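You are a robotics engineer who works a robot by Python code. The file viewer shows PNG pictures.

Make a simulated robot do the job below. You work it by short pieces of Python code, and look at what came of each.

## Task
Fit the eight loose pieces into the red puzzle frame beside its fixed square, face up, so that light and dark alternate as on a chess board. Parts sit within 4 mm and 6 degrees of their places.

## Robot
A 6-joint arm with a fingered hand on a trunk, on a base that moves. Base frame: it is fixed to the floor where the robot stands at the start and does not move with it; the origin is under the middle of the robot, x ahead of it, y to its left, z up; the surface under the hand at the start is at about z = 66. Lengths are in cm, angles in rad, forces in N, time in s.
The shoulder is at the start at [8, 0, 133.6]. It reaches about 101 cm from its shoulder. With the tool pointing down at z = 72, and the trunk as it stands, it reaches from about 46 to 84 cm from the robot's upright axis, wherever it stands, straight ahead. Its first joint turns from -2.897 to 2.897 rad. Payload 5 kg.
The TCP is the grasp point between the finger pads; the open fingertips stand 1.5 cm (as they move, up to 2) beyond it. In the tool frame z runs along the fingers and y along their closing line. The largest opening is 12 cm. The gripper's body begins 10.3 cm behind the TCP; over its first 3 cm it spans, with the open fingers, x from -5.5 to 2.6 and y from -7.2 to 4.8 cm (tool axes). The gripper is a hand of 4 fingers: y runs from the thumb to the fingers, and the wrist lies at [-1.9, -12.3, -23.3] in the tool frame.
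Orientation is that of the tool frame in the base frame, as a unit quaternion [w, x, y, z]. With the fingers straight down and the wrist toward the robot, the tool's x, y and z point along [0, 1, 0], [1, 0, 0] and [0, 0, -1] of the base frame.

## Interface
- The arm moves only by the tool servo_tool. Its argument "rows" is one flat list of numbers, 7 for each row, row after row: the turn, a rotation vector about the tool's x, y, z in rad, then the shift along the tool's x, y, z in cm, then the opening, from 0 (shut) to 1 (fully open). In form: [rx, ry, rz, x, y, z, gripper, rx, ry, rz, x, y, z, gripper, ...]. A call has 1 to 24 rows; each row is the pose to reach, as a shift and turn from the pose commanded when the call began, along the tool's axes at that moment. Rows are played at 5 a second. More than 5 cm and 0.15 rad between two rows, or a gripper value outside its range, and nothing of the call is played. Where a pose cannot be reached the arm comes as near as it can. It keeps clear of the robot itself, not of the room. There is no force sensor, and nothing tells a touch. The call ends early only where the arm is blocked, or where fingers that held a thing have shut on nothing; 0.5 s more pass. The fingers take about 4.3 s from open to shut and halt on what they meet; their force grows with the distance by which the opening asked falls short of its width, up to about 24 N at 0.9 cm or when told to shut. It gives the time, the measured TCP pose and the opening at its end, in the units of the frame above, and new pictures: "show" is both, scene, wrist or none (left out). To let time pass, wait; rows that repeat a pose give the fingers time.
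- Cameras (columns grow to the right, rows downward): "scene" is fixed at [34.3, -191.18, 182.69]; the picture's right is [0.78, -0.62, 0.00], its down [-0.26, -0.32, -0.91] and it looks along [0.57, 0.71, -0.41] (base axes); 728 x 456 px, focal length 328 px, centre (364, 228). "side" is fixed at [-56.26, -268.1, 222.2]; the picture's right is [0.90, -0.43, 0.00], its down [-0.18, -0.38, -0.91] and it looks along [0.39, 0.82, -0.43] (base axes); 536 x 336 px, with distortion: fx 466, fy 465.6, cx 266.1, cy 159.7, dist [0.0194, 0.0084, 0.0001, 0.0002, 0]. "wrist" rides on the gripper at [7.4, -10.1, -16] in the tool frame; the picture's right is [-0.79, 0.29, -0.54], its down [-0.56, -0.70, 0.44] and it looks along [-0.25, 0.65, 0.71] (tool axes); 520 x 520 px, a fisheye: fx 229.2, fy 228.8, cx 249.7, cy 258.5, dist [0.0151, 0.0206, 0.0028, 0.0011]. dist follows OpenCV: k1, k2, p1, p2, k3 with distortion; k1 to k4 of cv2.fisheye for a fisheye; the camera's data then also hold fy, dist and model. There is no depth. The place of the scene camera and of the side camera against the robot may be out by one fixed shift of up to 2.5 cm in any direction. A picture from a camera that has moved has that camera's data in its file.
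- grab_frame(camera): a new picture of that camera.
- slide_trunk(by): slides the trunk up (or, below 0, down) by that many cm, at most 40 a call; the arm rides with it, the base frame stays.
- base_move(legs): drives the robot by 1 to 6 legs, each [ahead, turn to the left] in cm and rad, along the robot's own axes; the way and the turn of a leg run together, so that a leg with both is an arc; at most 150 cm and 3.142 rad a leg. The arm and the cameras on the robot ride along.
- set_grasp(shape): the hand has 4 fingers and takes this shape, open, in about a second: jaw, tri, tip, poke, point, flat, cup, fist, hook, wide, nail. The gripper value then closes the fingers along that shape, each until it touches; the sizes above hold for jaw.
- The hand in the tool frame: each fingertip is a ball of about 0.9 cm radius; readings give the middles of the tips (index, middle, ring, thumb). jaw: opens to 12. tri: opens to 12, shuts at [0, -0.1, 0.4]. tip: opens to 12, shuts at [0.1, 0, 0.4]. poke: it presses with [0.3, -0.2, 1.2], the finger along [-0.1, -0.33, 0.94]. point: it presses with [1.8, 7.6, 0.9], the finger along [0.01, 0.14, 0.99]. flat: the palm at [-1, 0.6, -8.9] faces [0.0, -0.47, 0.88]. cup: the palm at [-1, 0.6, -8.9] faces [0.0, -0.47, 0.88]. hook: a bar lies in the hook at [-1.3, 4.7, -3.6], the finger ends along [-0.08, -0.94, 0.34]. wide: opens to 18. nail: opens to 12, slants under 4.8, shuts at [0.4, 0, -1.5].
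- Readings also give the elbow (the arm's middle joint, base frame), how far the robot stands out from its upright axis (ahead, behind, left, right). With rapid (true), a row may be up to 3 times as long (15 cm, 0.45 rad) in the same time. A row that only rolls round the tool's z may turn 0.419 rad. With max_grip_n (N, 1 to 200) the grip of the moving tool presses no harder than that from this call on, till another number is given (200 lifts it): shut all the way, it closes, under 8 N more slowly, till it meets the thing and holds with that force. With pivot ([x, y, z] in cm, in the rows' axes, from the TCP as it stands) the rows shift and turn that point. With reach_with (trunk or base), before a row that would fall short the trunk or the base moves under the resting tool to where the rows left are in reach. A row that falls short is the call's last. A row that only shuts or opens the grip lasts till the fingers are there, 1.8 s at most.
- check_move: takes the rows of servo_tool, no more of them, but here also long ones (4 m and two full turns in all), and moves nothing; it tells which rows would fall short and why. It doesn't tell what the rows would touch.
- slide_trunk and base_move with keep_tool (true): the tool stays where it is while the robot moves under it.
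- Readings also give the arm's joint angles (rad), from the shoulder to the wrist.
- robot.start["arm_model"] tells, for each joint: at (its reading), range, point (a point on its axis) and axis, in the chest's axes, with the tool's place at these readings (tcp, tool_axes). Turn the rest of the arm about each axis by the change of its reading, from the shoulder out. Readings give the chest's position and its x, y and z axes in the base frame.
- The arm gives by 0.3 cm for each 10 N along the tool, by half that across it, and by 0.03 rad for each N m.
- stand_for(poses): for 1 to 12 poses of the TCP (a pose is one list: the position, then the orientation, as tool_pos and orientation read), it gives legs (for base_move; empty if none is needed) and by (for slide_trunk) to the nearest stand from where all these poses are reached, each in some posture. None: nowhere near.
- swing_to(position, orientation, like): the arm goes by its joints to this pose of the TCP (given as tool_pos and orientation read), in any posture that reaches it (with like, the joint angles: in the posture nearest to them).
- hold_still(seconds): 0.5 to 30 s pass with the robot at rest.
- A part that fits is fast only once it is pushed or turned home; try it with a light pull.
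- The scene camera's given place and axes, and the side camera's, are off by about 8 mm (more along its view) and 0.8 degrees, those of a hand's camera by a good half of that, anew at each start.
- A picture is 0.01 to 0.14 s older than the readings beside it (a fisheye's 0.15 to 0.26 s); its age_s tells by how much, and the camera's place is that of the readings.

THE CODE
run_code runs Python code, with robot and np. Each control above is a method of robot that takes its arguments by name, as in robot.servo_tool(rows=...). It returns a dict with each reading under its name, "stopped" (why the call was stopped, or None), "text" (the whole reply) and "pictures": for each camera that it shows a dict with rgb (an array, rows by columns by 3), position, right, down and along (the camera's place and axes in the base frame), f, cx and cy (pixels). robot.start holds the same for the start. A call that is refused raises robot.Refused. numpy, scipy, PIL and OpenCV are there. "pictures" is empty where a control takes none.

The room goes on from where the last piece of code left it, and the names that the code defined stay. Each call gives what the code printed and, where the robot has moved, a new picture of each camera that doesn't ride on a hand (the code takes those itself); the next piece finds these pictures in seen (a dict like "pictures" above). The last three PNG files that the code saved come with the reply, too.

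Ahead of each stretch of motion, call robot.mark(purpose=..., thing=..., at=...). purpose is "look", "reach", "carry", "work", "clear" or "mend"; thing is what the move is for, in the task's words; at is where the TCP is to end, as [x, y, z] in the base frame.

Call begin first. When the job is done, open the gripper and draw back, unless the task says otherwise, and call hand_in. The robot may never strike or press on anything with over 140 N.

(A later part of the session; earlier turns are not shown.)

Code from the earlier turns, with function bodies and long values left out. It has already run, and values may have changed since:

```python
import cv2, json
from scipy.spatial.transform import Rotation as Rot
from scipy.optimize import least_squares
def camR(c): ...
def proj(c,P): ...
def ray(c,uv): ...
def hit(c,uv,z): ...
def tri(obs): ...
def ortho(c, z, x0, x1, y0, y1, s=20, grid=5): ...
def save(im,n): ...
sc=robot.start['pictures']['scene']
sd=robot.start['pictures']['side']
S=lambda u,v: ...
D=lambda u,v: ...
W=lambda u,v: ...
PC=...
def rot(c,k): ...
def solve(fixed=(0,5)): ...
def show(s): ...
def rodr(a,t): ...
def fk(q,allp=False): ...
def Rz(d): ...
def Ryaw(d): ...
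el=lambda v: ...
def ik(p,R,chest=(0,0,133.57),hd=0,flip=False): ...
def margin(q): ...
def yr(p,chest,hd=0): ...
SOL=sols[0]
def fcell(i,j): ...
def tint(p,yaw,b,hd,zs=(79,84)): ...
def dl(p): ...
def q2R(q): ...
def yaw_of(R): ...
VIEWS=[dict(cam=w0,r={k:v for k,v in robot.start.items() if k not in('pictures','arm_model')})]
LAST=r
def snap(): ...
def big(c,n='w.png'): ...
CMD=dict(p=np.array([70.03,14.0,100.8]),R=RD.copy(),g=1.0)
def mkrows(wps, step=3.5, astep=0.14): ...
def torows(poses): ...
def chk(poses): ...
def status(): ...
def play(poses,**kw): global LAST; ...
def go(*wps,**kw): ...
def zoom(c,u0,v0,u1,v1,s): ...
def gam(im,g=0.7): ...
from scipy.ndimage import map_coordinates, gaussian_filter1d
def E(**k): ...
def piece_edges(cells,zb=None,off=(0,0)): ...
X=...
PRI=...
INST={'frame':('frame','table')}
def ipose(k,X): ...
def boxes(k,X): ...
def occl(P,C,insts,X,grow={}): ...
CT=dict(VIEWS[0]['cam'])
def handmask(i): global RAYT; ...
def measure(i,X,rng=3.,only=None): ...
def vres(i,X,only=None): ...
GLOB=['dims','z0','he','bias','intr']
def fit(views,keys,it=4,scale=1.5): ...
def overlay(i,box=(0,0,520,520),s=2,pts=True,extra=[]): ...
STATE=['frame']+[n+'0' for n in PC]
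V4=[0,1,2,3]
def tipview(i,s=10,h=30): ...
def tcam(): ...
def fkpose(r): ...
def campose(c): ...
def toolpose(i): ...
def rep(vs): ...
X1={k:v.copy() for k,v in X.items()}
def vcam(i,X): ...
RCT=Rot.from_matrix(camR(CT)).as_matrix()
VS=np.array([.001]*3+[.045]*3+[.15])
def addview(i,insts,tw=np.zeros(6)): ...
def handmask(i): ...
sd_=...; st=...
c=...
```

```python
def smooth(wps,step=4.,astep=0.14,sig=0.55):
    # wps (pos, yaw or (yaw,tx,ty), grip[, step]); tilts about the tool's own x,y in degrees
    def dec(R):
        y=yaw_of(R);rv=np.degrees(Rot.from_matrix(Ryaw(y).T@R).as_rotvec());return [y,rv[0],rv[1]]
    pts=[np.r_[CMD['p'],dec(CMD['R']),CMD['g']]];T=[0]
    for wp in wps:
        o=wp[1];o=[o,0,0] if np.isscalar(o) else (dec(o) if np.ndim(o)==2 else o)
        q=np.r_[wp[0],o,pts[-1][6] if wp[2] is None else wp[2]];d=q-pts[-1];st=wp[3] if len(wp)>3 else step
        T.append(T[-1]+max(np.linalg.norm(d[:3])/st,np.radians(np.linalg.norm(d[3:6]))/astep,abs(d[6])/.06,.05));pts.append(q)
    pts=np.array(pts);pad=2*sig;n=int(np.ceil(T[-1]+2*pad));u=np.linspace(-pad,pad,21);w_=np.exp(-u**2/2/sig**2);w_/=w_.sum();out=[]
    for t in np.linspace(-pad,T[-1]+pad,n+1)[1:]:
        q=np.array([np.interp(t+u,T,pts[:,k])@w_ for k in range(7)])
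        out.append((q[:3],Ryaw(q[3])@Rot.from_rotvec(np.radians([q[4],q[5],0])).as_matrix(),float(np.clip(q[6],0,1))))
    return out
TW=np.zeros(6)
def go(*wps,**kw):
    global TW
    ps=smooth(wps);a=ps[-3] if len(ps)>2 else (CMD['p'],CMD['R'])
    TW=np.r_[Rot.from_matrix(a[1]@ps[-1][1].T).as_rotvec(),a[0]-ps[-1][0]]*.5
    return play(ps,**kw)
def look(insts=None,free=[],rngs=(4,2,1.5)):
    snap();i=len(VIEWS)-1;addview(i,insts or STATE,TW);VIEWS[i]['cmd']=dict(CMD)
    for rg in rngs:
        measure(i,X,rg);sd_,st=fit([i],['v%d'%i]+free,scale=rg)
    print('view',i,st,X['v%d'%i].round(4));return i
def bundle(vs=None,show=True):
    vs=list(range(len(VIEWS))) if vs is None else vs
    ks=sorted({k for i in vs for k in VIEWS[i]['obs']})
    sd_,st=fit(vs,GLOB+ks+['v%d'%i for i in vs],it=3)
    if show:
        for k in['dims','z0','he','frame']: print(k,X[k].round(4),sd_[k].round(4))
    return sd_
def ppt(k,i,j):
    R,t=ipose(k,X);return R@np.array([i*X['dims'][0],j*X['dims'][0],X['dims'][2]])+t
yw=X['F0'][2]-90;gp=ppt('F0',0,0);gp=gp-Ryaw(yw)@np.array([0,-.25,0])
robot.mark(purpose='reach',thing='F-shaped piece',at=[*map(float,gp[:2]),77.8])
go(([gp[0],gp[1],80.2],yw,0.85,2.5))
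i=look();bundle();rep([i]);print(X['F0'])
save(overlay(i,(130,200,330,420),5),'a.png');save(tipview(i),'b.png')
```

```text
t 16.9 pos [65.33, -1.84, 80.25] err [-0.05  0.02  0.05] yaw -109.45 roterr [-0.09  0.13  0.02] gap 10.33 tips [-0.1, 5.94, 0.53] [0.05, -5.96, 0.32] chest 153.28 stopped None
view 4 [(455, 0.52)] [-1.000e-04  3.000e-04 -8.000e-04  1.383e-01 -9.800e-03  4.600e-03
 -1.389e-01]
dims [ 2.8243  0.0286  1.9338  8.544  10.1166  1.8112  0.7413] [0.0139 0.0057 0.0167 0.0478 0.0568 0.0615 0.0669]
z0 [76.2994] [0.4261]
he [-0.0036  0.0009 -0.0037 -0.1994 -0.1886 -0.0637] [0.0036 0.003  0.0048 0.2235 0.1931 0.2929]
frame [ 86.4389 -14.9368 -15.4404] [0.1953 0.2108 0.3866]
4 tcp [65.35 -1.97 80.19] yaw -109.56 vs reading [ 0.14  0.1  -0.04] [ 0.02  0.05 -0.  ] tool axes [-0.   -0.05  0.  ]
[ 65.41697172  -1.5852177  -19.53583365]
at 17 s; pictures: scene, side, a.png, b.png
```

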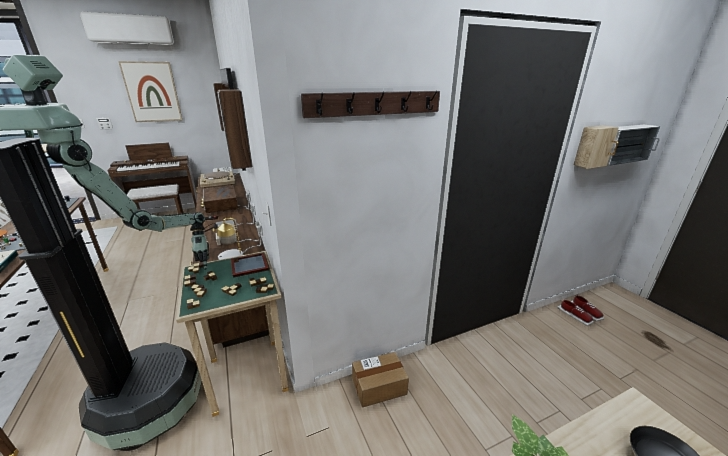

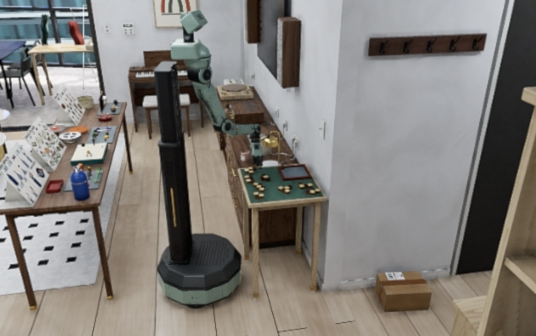

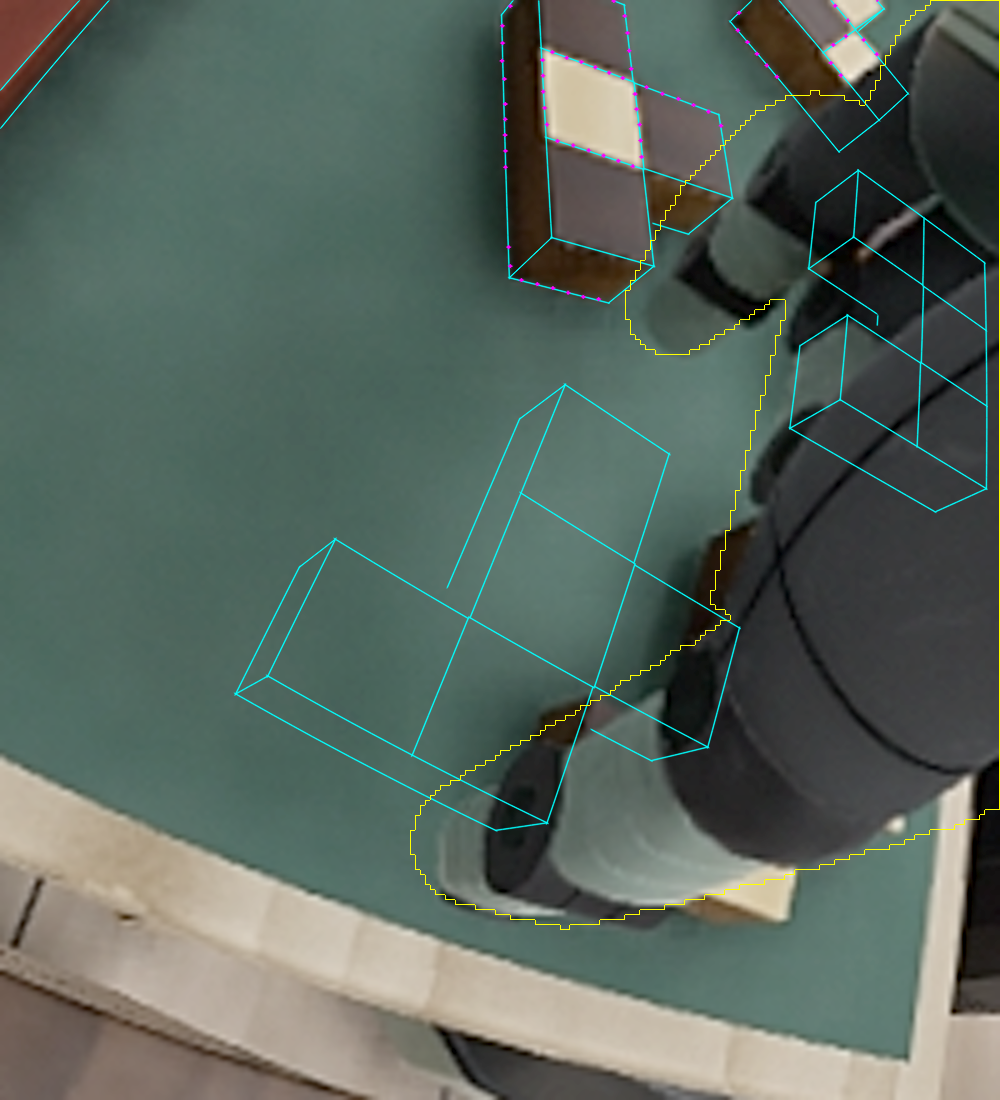

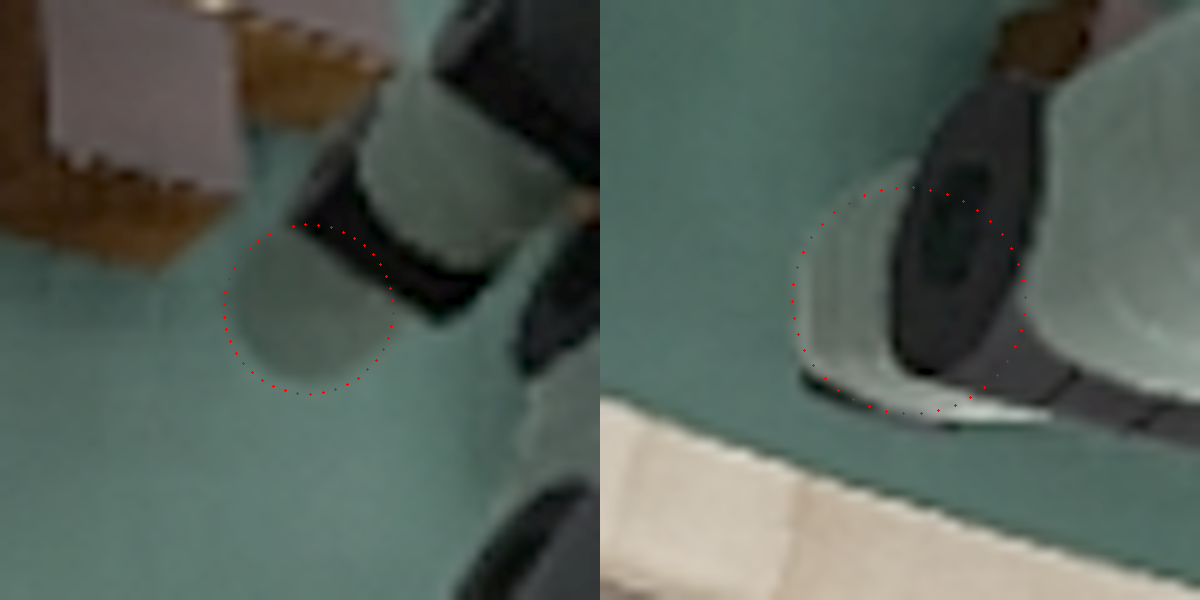

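```python
c=robot.grab_frame(camera='wrist')['pictures']['wrist'];big(c,'w.png')
s1=robot.grab_frame(camera='scene')['pictures']['scene'];s2=robot.grab_frame(camera='side')['pictures']['side']
save(np.vstack([np.hstack([zoom(sc,170,235,245,315,8),zoom(s1,170,235,245,315,8)]),np.hstack([zoom(sd,230,150,290,205,10),zoom(s2,230,150,290,205,10)])]),'a.png')
save(ortho(vcam(4,X),78.23,45,80,-20,15,28),'b.png')
```

```text
at 17 s; pictures: w.png, a.png, b.png
```

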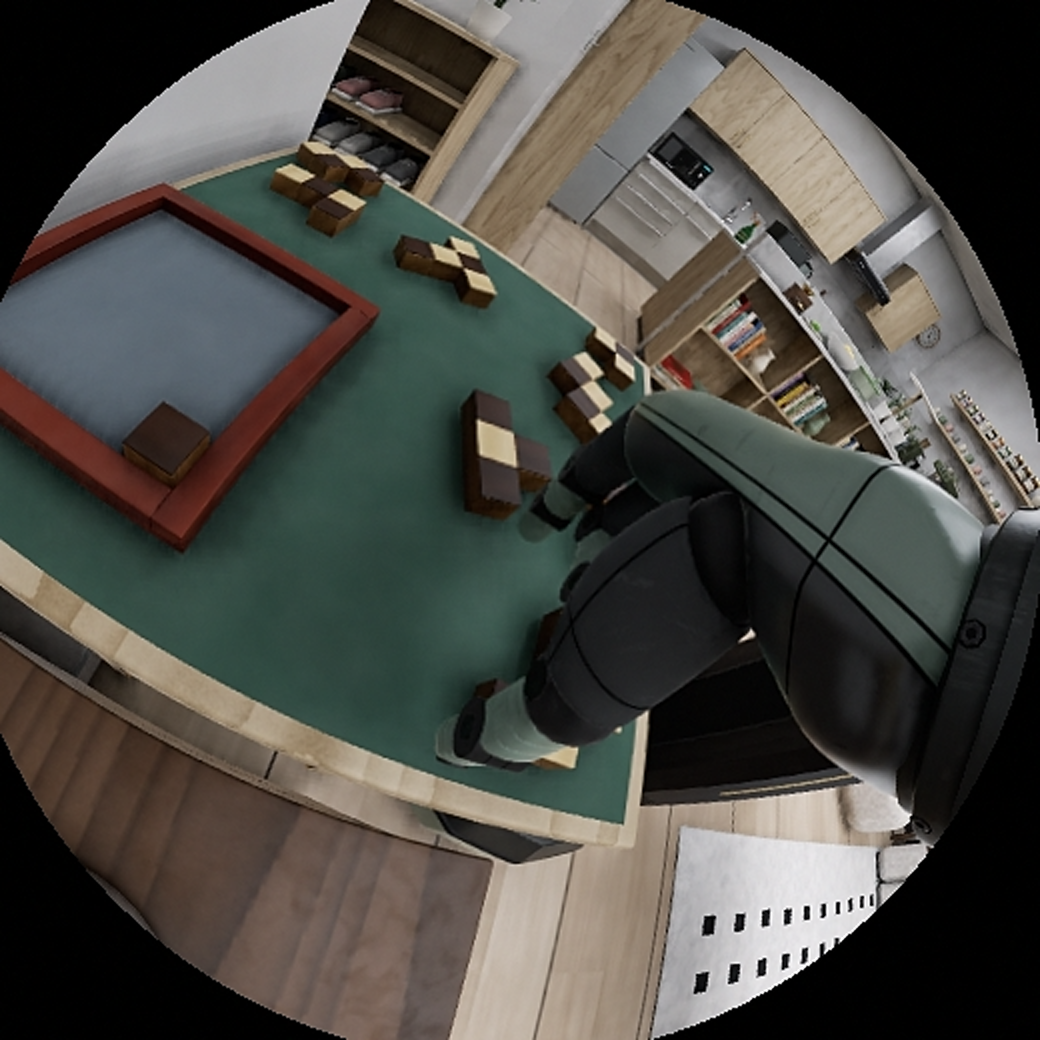

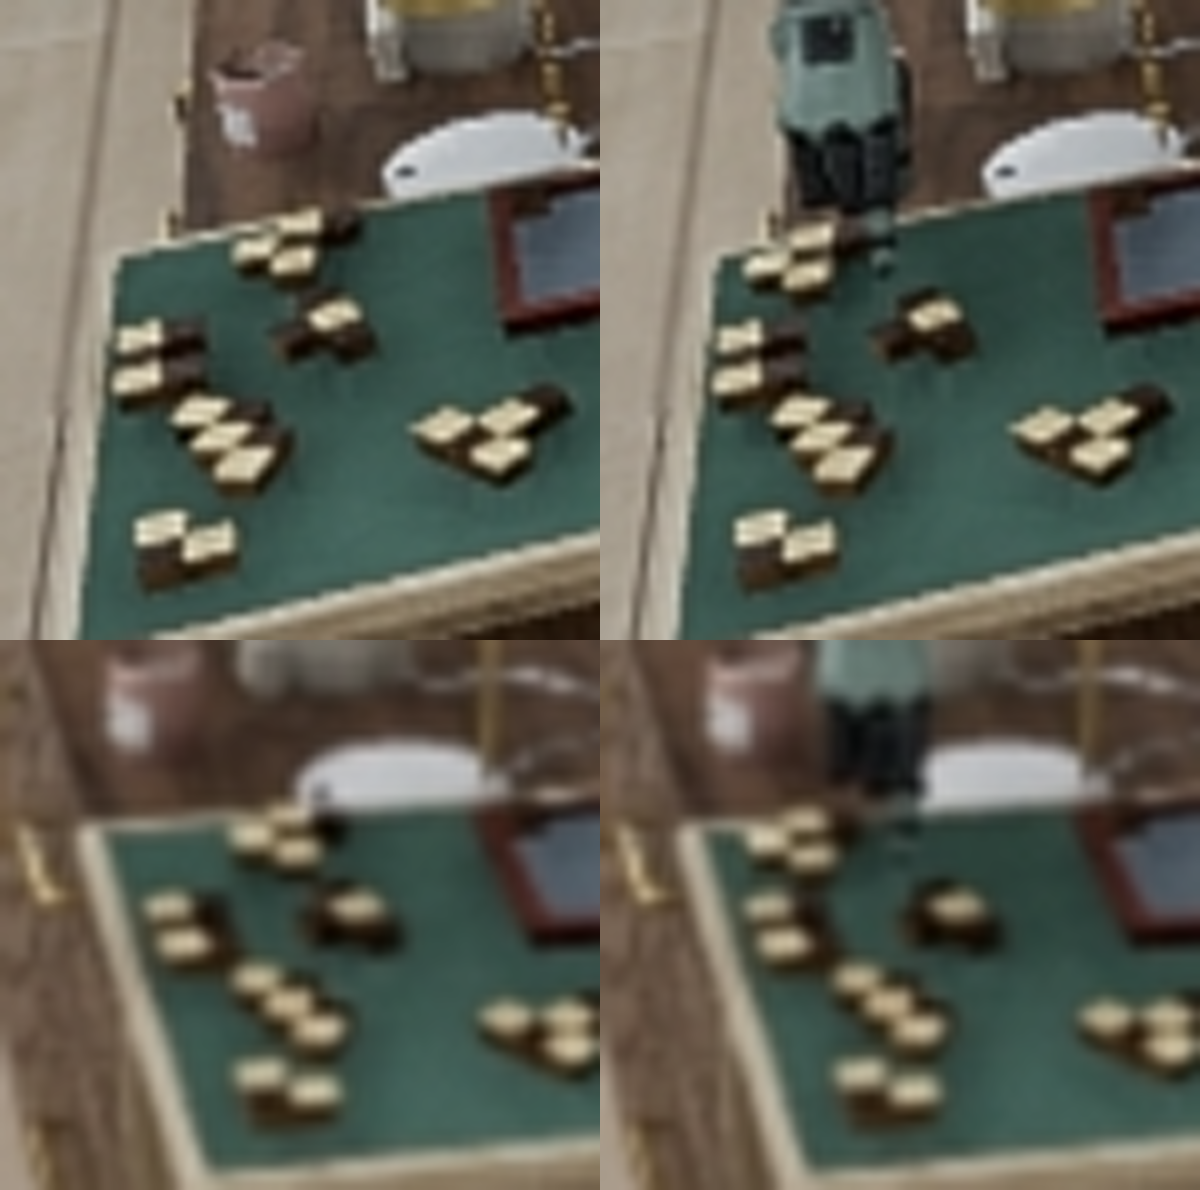

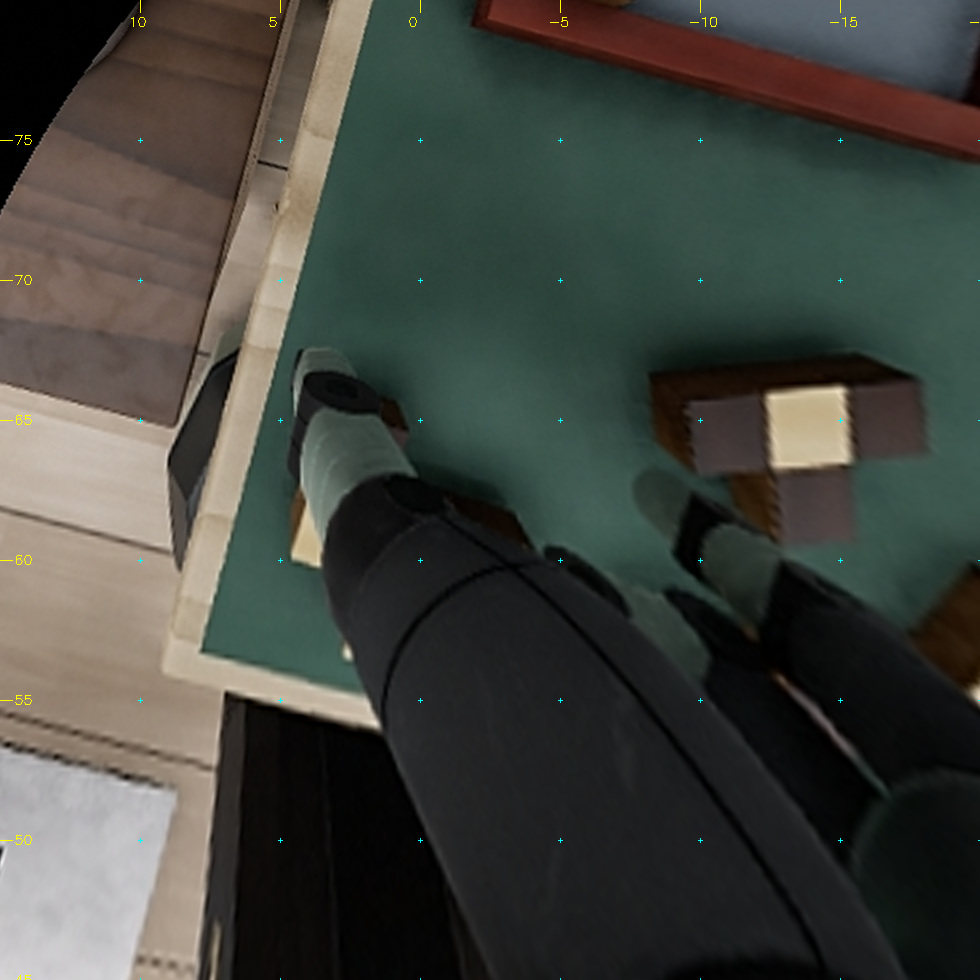

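```python
def newinst(name,key,mode,val):
    global STATE
    INST[key]=(name,mode);X[key]=np.array(val,float);STATE=[k for k in STATE if INST[k][0]!=name]+[key]
newinst('F','F1','table',[59.85,.12,-19.5]);VIEWS[4]['insts']=list(STATE);measure(4,X,2);VIEWS[4]['obs'].pop('F0',None);VIEWS[4]['obs'].pop('F1',None)
for z in(77.9,80.5,83): print(ik([59.85,.12,z],Ryaw(-109.5),np.array(LAST['chest position']),-26.07).round(2))
robot.mark(purpose='reach',thing='F-shaped piece',at=[59.85,.12,77.9])
go(([64,-1.3,80.8],-109.5,None,1.5),([59.85,.12,80.5],-109.5,None,2.5))
i=look(free=['F1'],rngs=(6,4,2,1.5));bundle();rep([i-1,i]);print(X['F1'])
save(overlay(i,(130,200,330,420),5),'a.png')
```

```text
[-0.99  0.24  0.    1.04 -0.4  -1.79  2.46]
[-0.99  0.21  0.    1.16 -0.41 -1.87  2.43]
[-0.99  0.19  0.    1.26 -0.43 -1.95  2.39]
t 18.5 pos [59.9, 0.08, 80.45] err [ 0.05 -0.04 -0.05] yaw -109.45 roterr [-0.21  0.15  0.05] gap 10.08 tips [-0.07, 6.04, 0.52] [-0.01, -6.08, 0.29] chest 153.28 stopped None
view 5 [(540, 0.54)] [ 0.0001 -0.0029 -0.0016 -0.0245 -0.0295 -0.0115 -0.0708]
dims [ 2.8192  0.0341  1.9306  8.5505 10.1272  1.7195  0.6462] [0.0103 0.0046 0.013  0.0317 0.038  0.028  0.0305]
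z0 [76.3806] [0.4122]
he [-0.0023  0.0005 -0.0057 -0.157  -0.1912 -0.021 ] [0.0032 0.0027 0.0042 0.2209 0.1882 0.2907]
frame [ 86.3645 -14.987  -15.5336] [0.1651 0.1746 0.3401]
4 tcp [65.34 -1.96 80.22] yaw -109.53 vs reading [ 0.13  0.11 -0.01] [0.02 0.11 0.02] tool axes [-0.02 -0.11 -0.02]
5 tcp [5.979e+01 4.000e-02 8.046e+01] yaw -109.51 vs reading [-0.    0.   -0.07] [-0.01 -0.03 -0.08] tool axes [0.   0.03 0.08]
[ 59.67803303   0.41318678 -16.84256785]
at 19 s; pictures: scene, side, a.png
```

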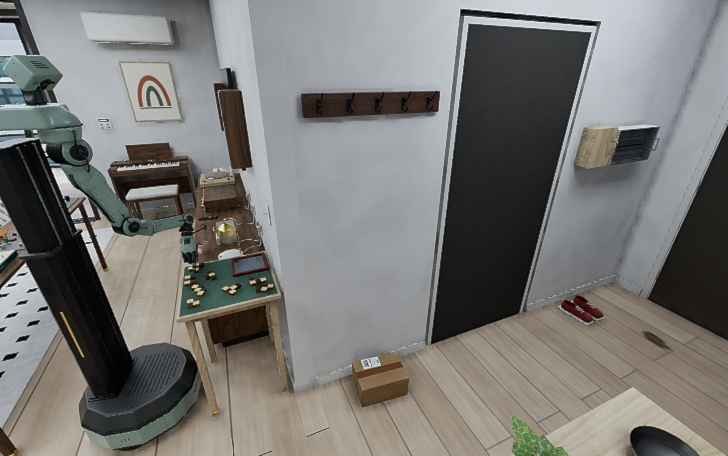

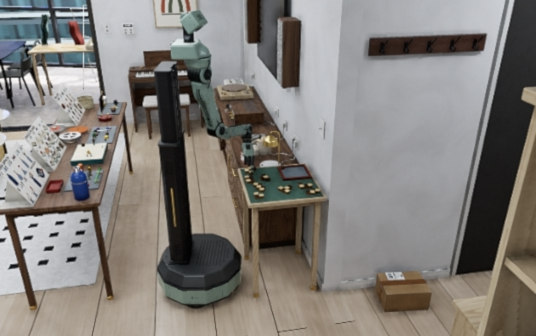

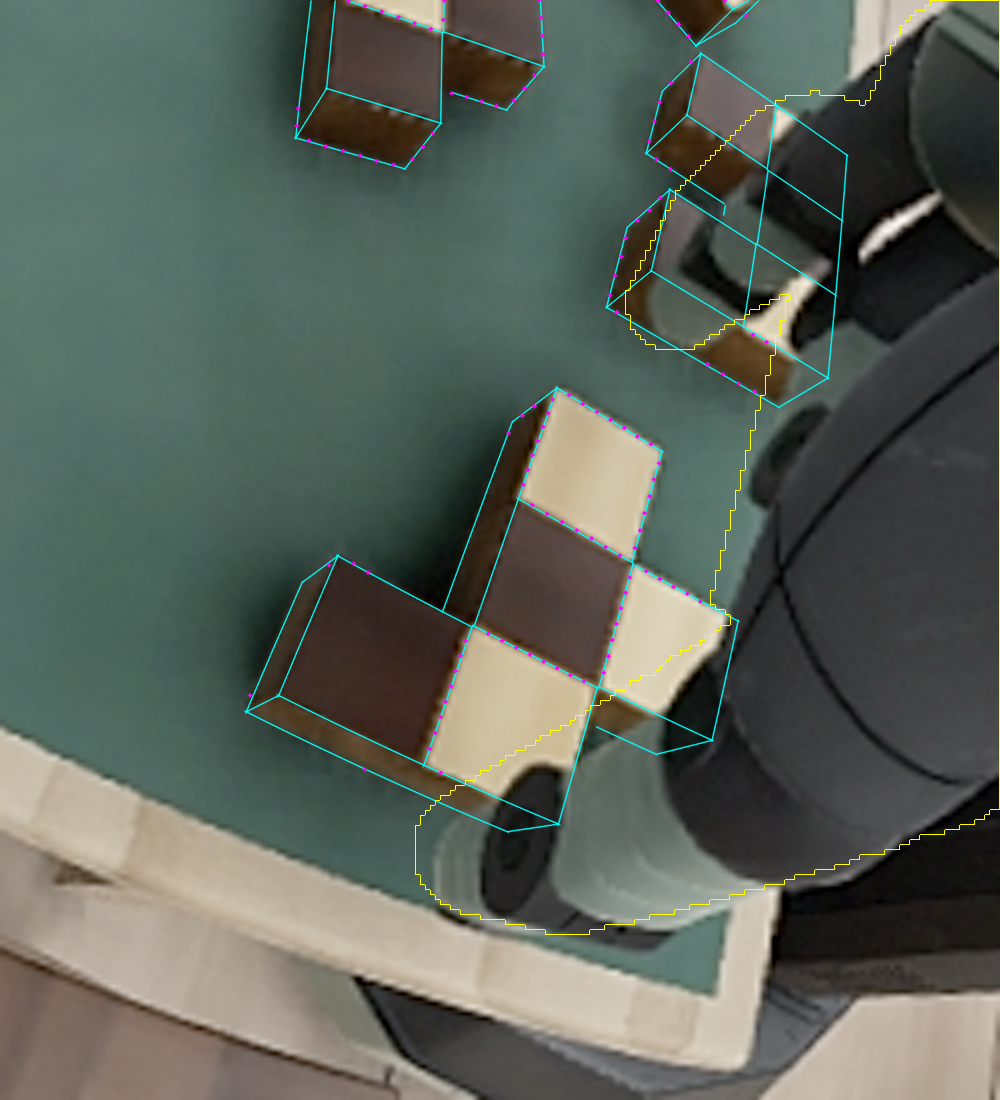

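```python
def grip(g,n=1,**kw):
    global TW
    TW=np.zeros(6);return play([(CMD['p'],CMD['R'],g)]*n,**kw)
yw=X['F1'][2]-90;gp=ppt('F1',0,0)
go(([gp[0],gp[1],79.7],yw,None,1.),([gp[0],gp[1],78.05],yw,None,1.))
i=look(free=['F1']);print(X['F1']);a=overlay(i,(150,230,310,400),6,False)
if np.linalg.norm(X['F1'][:2]-gp[:2])<.3 and len(VIEWS[i]['obs']['F1']['K'])>25:
    grip(0.,max_grip_n=8);c=snap();VIEWS.pop()
    save(gam(zoom(c,150,230,310,400,6)),'b.png')
save(a,'a.png')
```

```text
t 19.8 pos [59.56, 0.4, 78.07] err [-0.12 -0.01  0.02] yaw -106.80 roterr [-0.1   0.13  0.05] gap 10.08 tips [-0.07, 6.04, 0.52] [-0.01, -6.08, 0.29] chest 153.28 stopped None
view 6 [(498, 0.49)] [-0.0008  0.0014 -0.     -0.0205  0.0265  0.0048  0.0705]
[ 59.67596878   0.40628665 -16.87490521]
t 21.5 pos [59.55, 0.39, 78.07] err [-0.13 -0.02  0.02] yaw -106.80 roterr [-0.1   0.13  0.05] gap 7.84 tips [0.0, 4.87, 0.47] [0.0, -4.86, 0.37] chest 153.28 stopped None
at 22 s; pictures: scene, side, b.png, a.png
```

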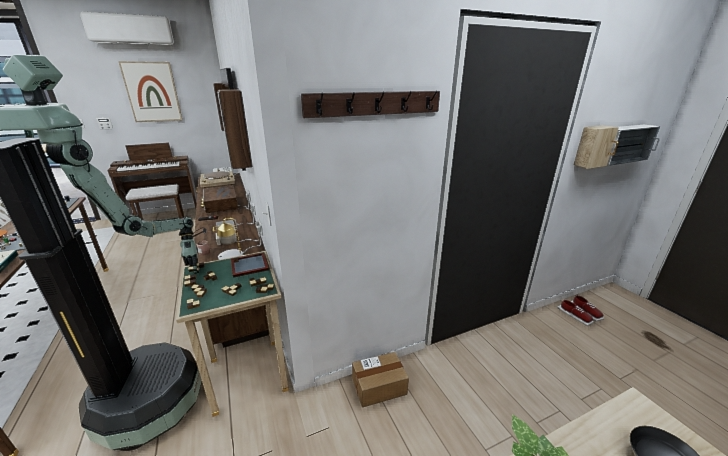

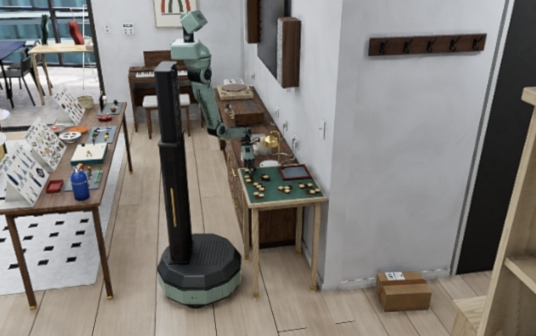

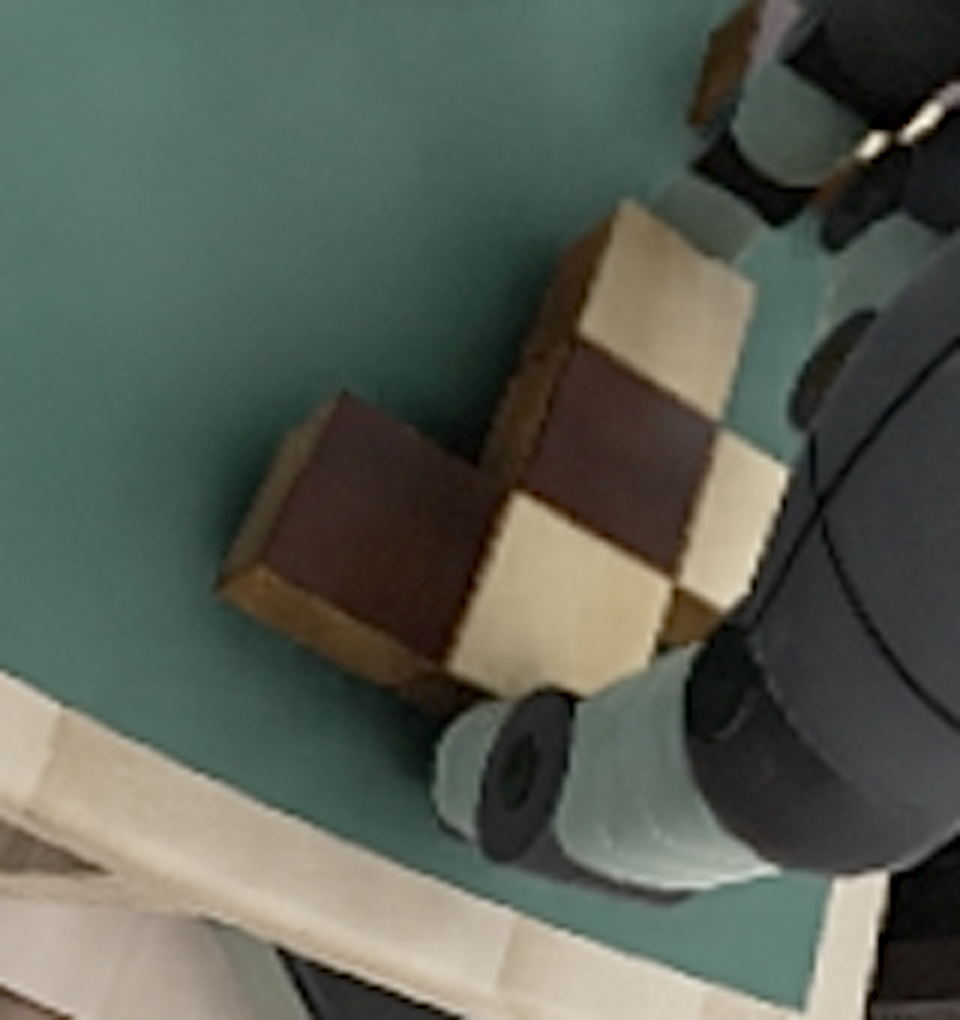

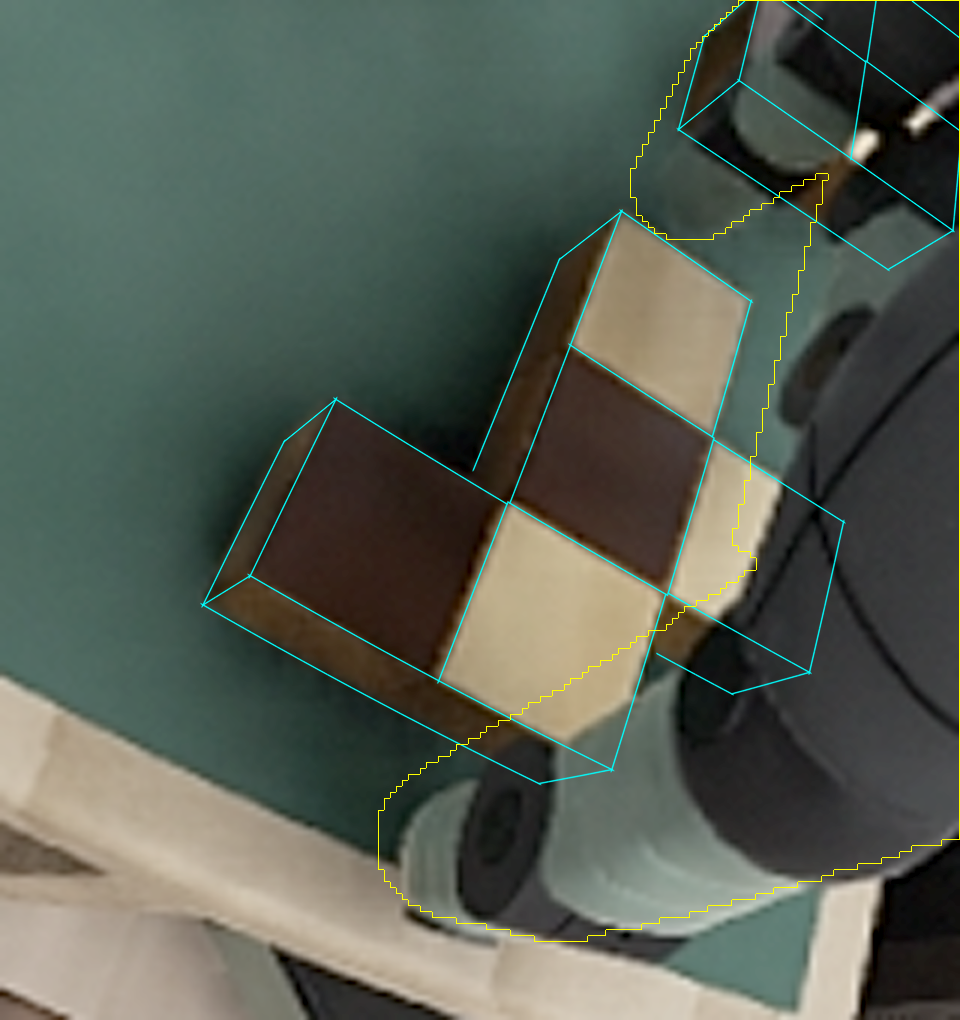

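```python
NI=[1]
def tofree(R,t):
    r=least_squares(lambda v:(Rot.from_rotvec(np.radians([v[1],v[2],0])).as_matrix()@Rz(v[0])-R).ravel(),[np.degrees(np.arctan2(R[1,0],R[0,0])),0,0]).x
    return [t[0],t[1],r[0],t[2],r[1],r[2]]
HOLD={}
def cur(name): return next(k for k in STATE if INST[k][0]==name)
def look_held(name,first=False,free=[]):
    NI[0]+=1;key=name+'h%d'%NI[0]
    if first: R,t=ipose(cur(name),X)
    else:
        Rt=q2R(LAST['orientation']);R=Rt@HOLD['R'];t=Rt@HOLD['t']+LAST['tool_pos']
    newinst(name,key,'free',tofree(R,t));PRI[key]=(X[key].copy(),np.array([.5,.5,5,.5,5,5]))
    i=look(free=[key]+free,rngs=(4,3,2,1.5));p,Rt=toolpose(i);R,t=ipose(key,X)
    HOLD.update(R=Rt.T@R,t=Rt.T@(t-p),key=key,view=i)
    print(key,X[key].round(3),'n',len(VIEWS[i]['obs'][key]['K']),'in tool: top',(HOLD['t']+HOLD['R'][:,2]*X['dims'][2]).round(3),'normal',np.degrees(HOLD['R'][:2,2]).round(2),'yaw %.2f'%((X[key][2]-yaw_of(Rt)+180)%360-180),'tcp-cmd',(p-CMD['p']).round(3))
    return i
i=look_held('F',True)
def target(n,di=0,dj=0):
    k,a,b,_=SOL[n];R,t=ipose('frame',X);c=X['dims'][0]
    return Rz(X['frame'][2]+90*k),R@np.array([(a-2.5)*c+di,(b-2.5)*c+dj,X['dims'][6]])+t
def tool_for(n,di=0,dj=0,dz=0):
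    R,t=target(n,di,dj);Rt=R@HOLD['R'].T;return t-Rt@HOLD['t']+[0,0,dz],Rt
p,Rt=tool_for('F');print(p,yaw_of(Rt))
FA=X['frame'][2];FC=X['frame'][:2];CELL=X['dims'][0];b=(16.4,-7.06);hd=-26.05
for n in PC:
    k,a,bb,cc=SOL[n]; P_=X[n+'0'];d=(k*90+FA-P_[2]+180)%360-180
    pc=np.mean([fcell(*c) for c in cc],0)
    print('%-3s'%n,' | '.join('%4d %s > %4d %s'%((py-d+180)%360-180,tint(P_,py-d,b,hd,(78,82)),py,tint(pc,py,b,hd,(78.7,83))) for py in (FA-90,FA,FA+90)))
for h in(128,131,133,135): print(h,ik(p,Rt,np.array([*b,h]),hd))
for h in (153.3,131): print(ik([77,-8,84],Ryaw(-15),np.array([*b,h]),hd))
```

```text
view 7 [(485, 0.5)] [ 0.0002  0.0005  0.0002 -0.0092  0.0439 -0.0984  0.05  ]
Fh2 [ 59.692   0.283 -16.386  76.462  -1.16   -0.256] n 28 in tool: top [ 0.11   0.012 -0.413] normal [-0.69 -0.84] yaw 90.52 tcp-cmd [-0.098 -0.049 -0.071]
[ 90.92226515 -14.81028362  78.54560911] 73.9475294097943
F     70 128-156 > -105 126-131 |  160 151-152 >  -15 112-153 | -109 150-156 >   74 113-133
T4   -85 138-156 > -105 123-130 |    4 119-156 >  -15 112-151 |   94 143-156 >   74 112-128
U    -13 133-156 > -105 124-126 |   76 139-156 >  -15 112-151 |  166    -    >   74 112-133
W     49 136-156 > -105 131-141 |  139 156-156 >  -15 112-156 | -130 150-156 >   74 122-140
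V    165 156-156 > -105 137-143 | -104 130-156 >  -15 112-156 |  -14 123-156 >   74 123-148
T5  -159 146-149 > -105 133-139 |  -69 120-156 >  -15 112-156 |   20 121-156 >   74 120-143
L   -100 123-148 > -105 136-149 |  -10 112-156 >  -15 113-156 |   79 127-132 >   74 129-148
S    -38 112-150 > -105 138-148 |   51 112-127 >  -15 113-156 |  141    -    >   74 127-149
128 [-0.21293851  0.86476518  0.          0.74636131  0.6300511  -1.57109518
 -1.52321043]
131 [-0.21293851  0.88520736  0.          0.6171128   0.63285376 -1.48324097
 -1.58749093]
133 [-0.21293851  0.91793519  0.          0.49058277  0.63987638 -1.4077807
 -1.64367067]
135 None
[-0.54882828  0.09034412  0.          1.42308159 -0.26762528 -0.91614919
  0.45400672]
[-0.54882828  0.17391495  0.          1.98779517 -0.21139931 -1.54742337
  0.29364377]
at 22 s; pictures: none, as the robot has not moved
```

```python
robot.mark(purpose='carry',thing='F-shaped piece',at=[90.9,-14.8,78.6])
p0=CMD['p'].copy();y0=yaw_of(CMD['R'])
go((p0+[0,0,3],y0,None,1.5),([77,-8,83],-15,None))
i=look_held('F');save(overlay(i,(150,230,310,400),6),'a.png');save(overlay(i),'b.png')
```

```text
t 25.1 pos [77.02, -8.01, 83.0] err [ 0.02 -0.01  0.  ] yaw -14.70 roterr [-0.34 -0.12  0.3 ] gap 7.78 tips [0.0, 4.87, 0.47] [0.1, -4.99, 0.43] chest 153.28 stopped None
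view 8 [(334, 0.57)] [-0.0007  0.0011 -0.0008  0.08   -0.1159 -0.0696  0.1753]
Fh3 [77.041 -8.074 75.209 81.37  -0.759 -1.014] n 50 in tool: top [ 0.087  0.068 -0.313] normal [ 0.08 -1.01] yaw 90.54 tcp-cmd [-0.082 -0.117 -0.012]
at 25 s; pictures: scene, side, a.png, b.png
```

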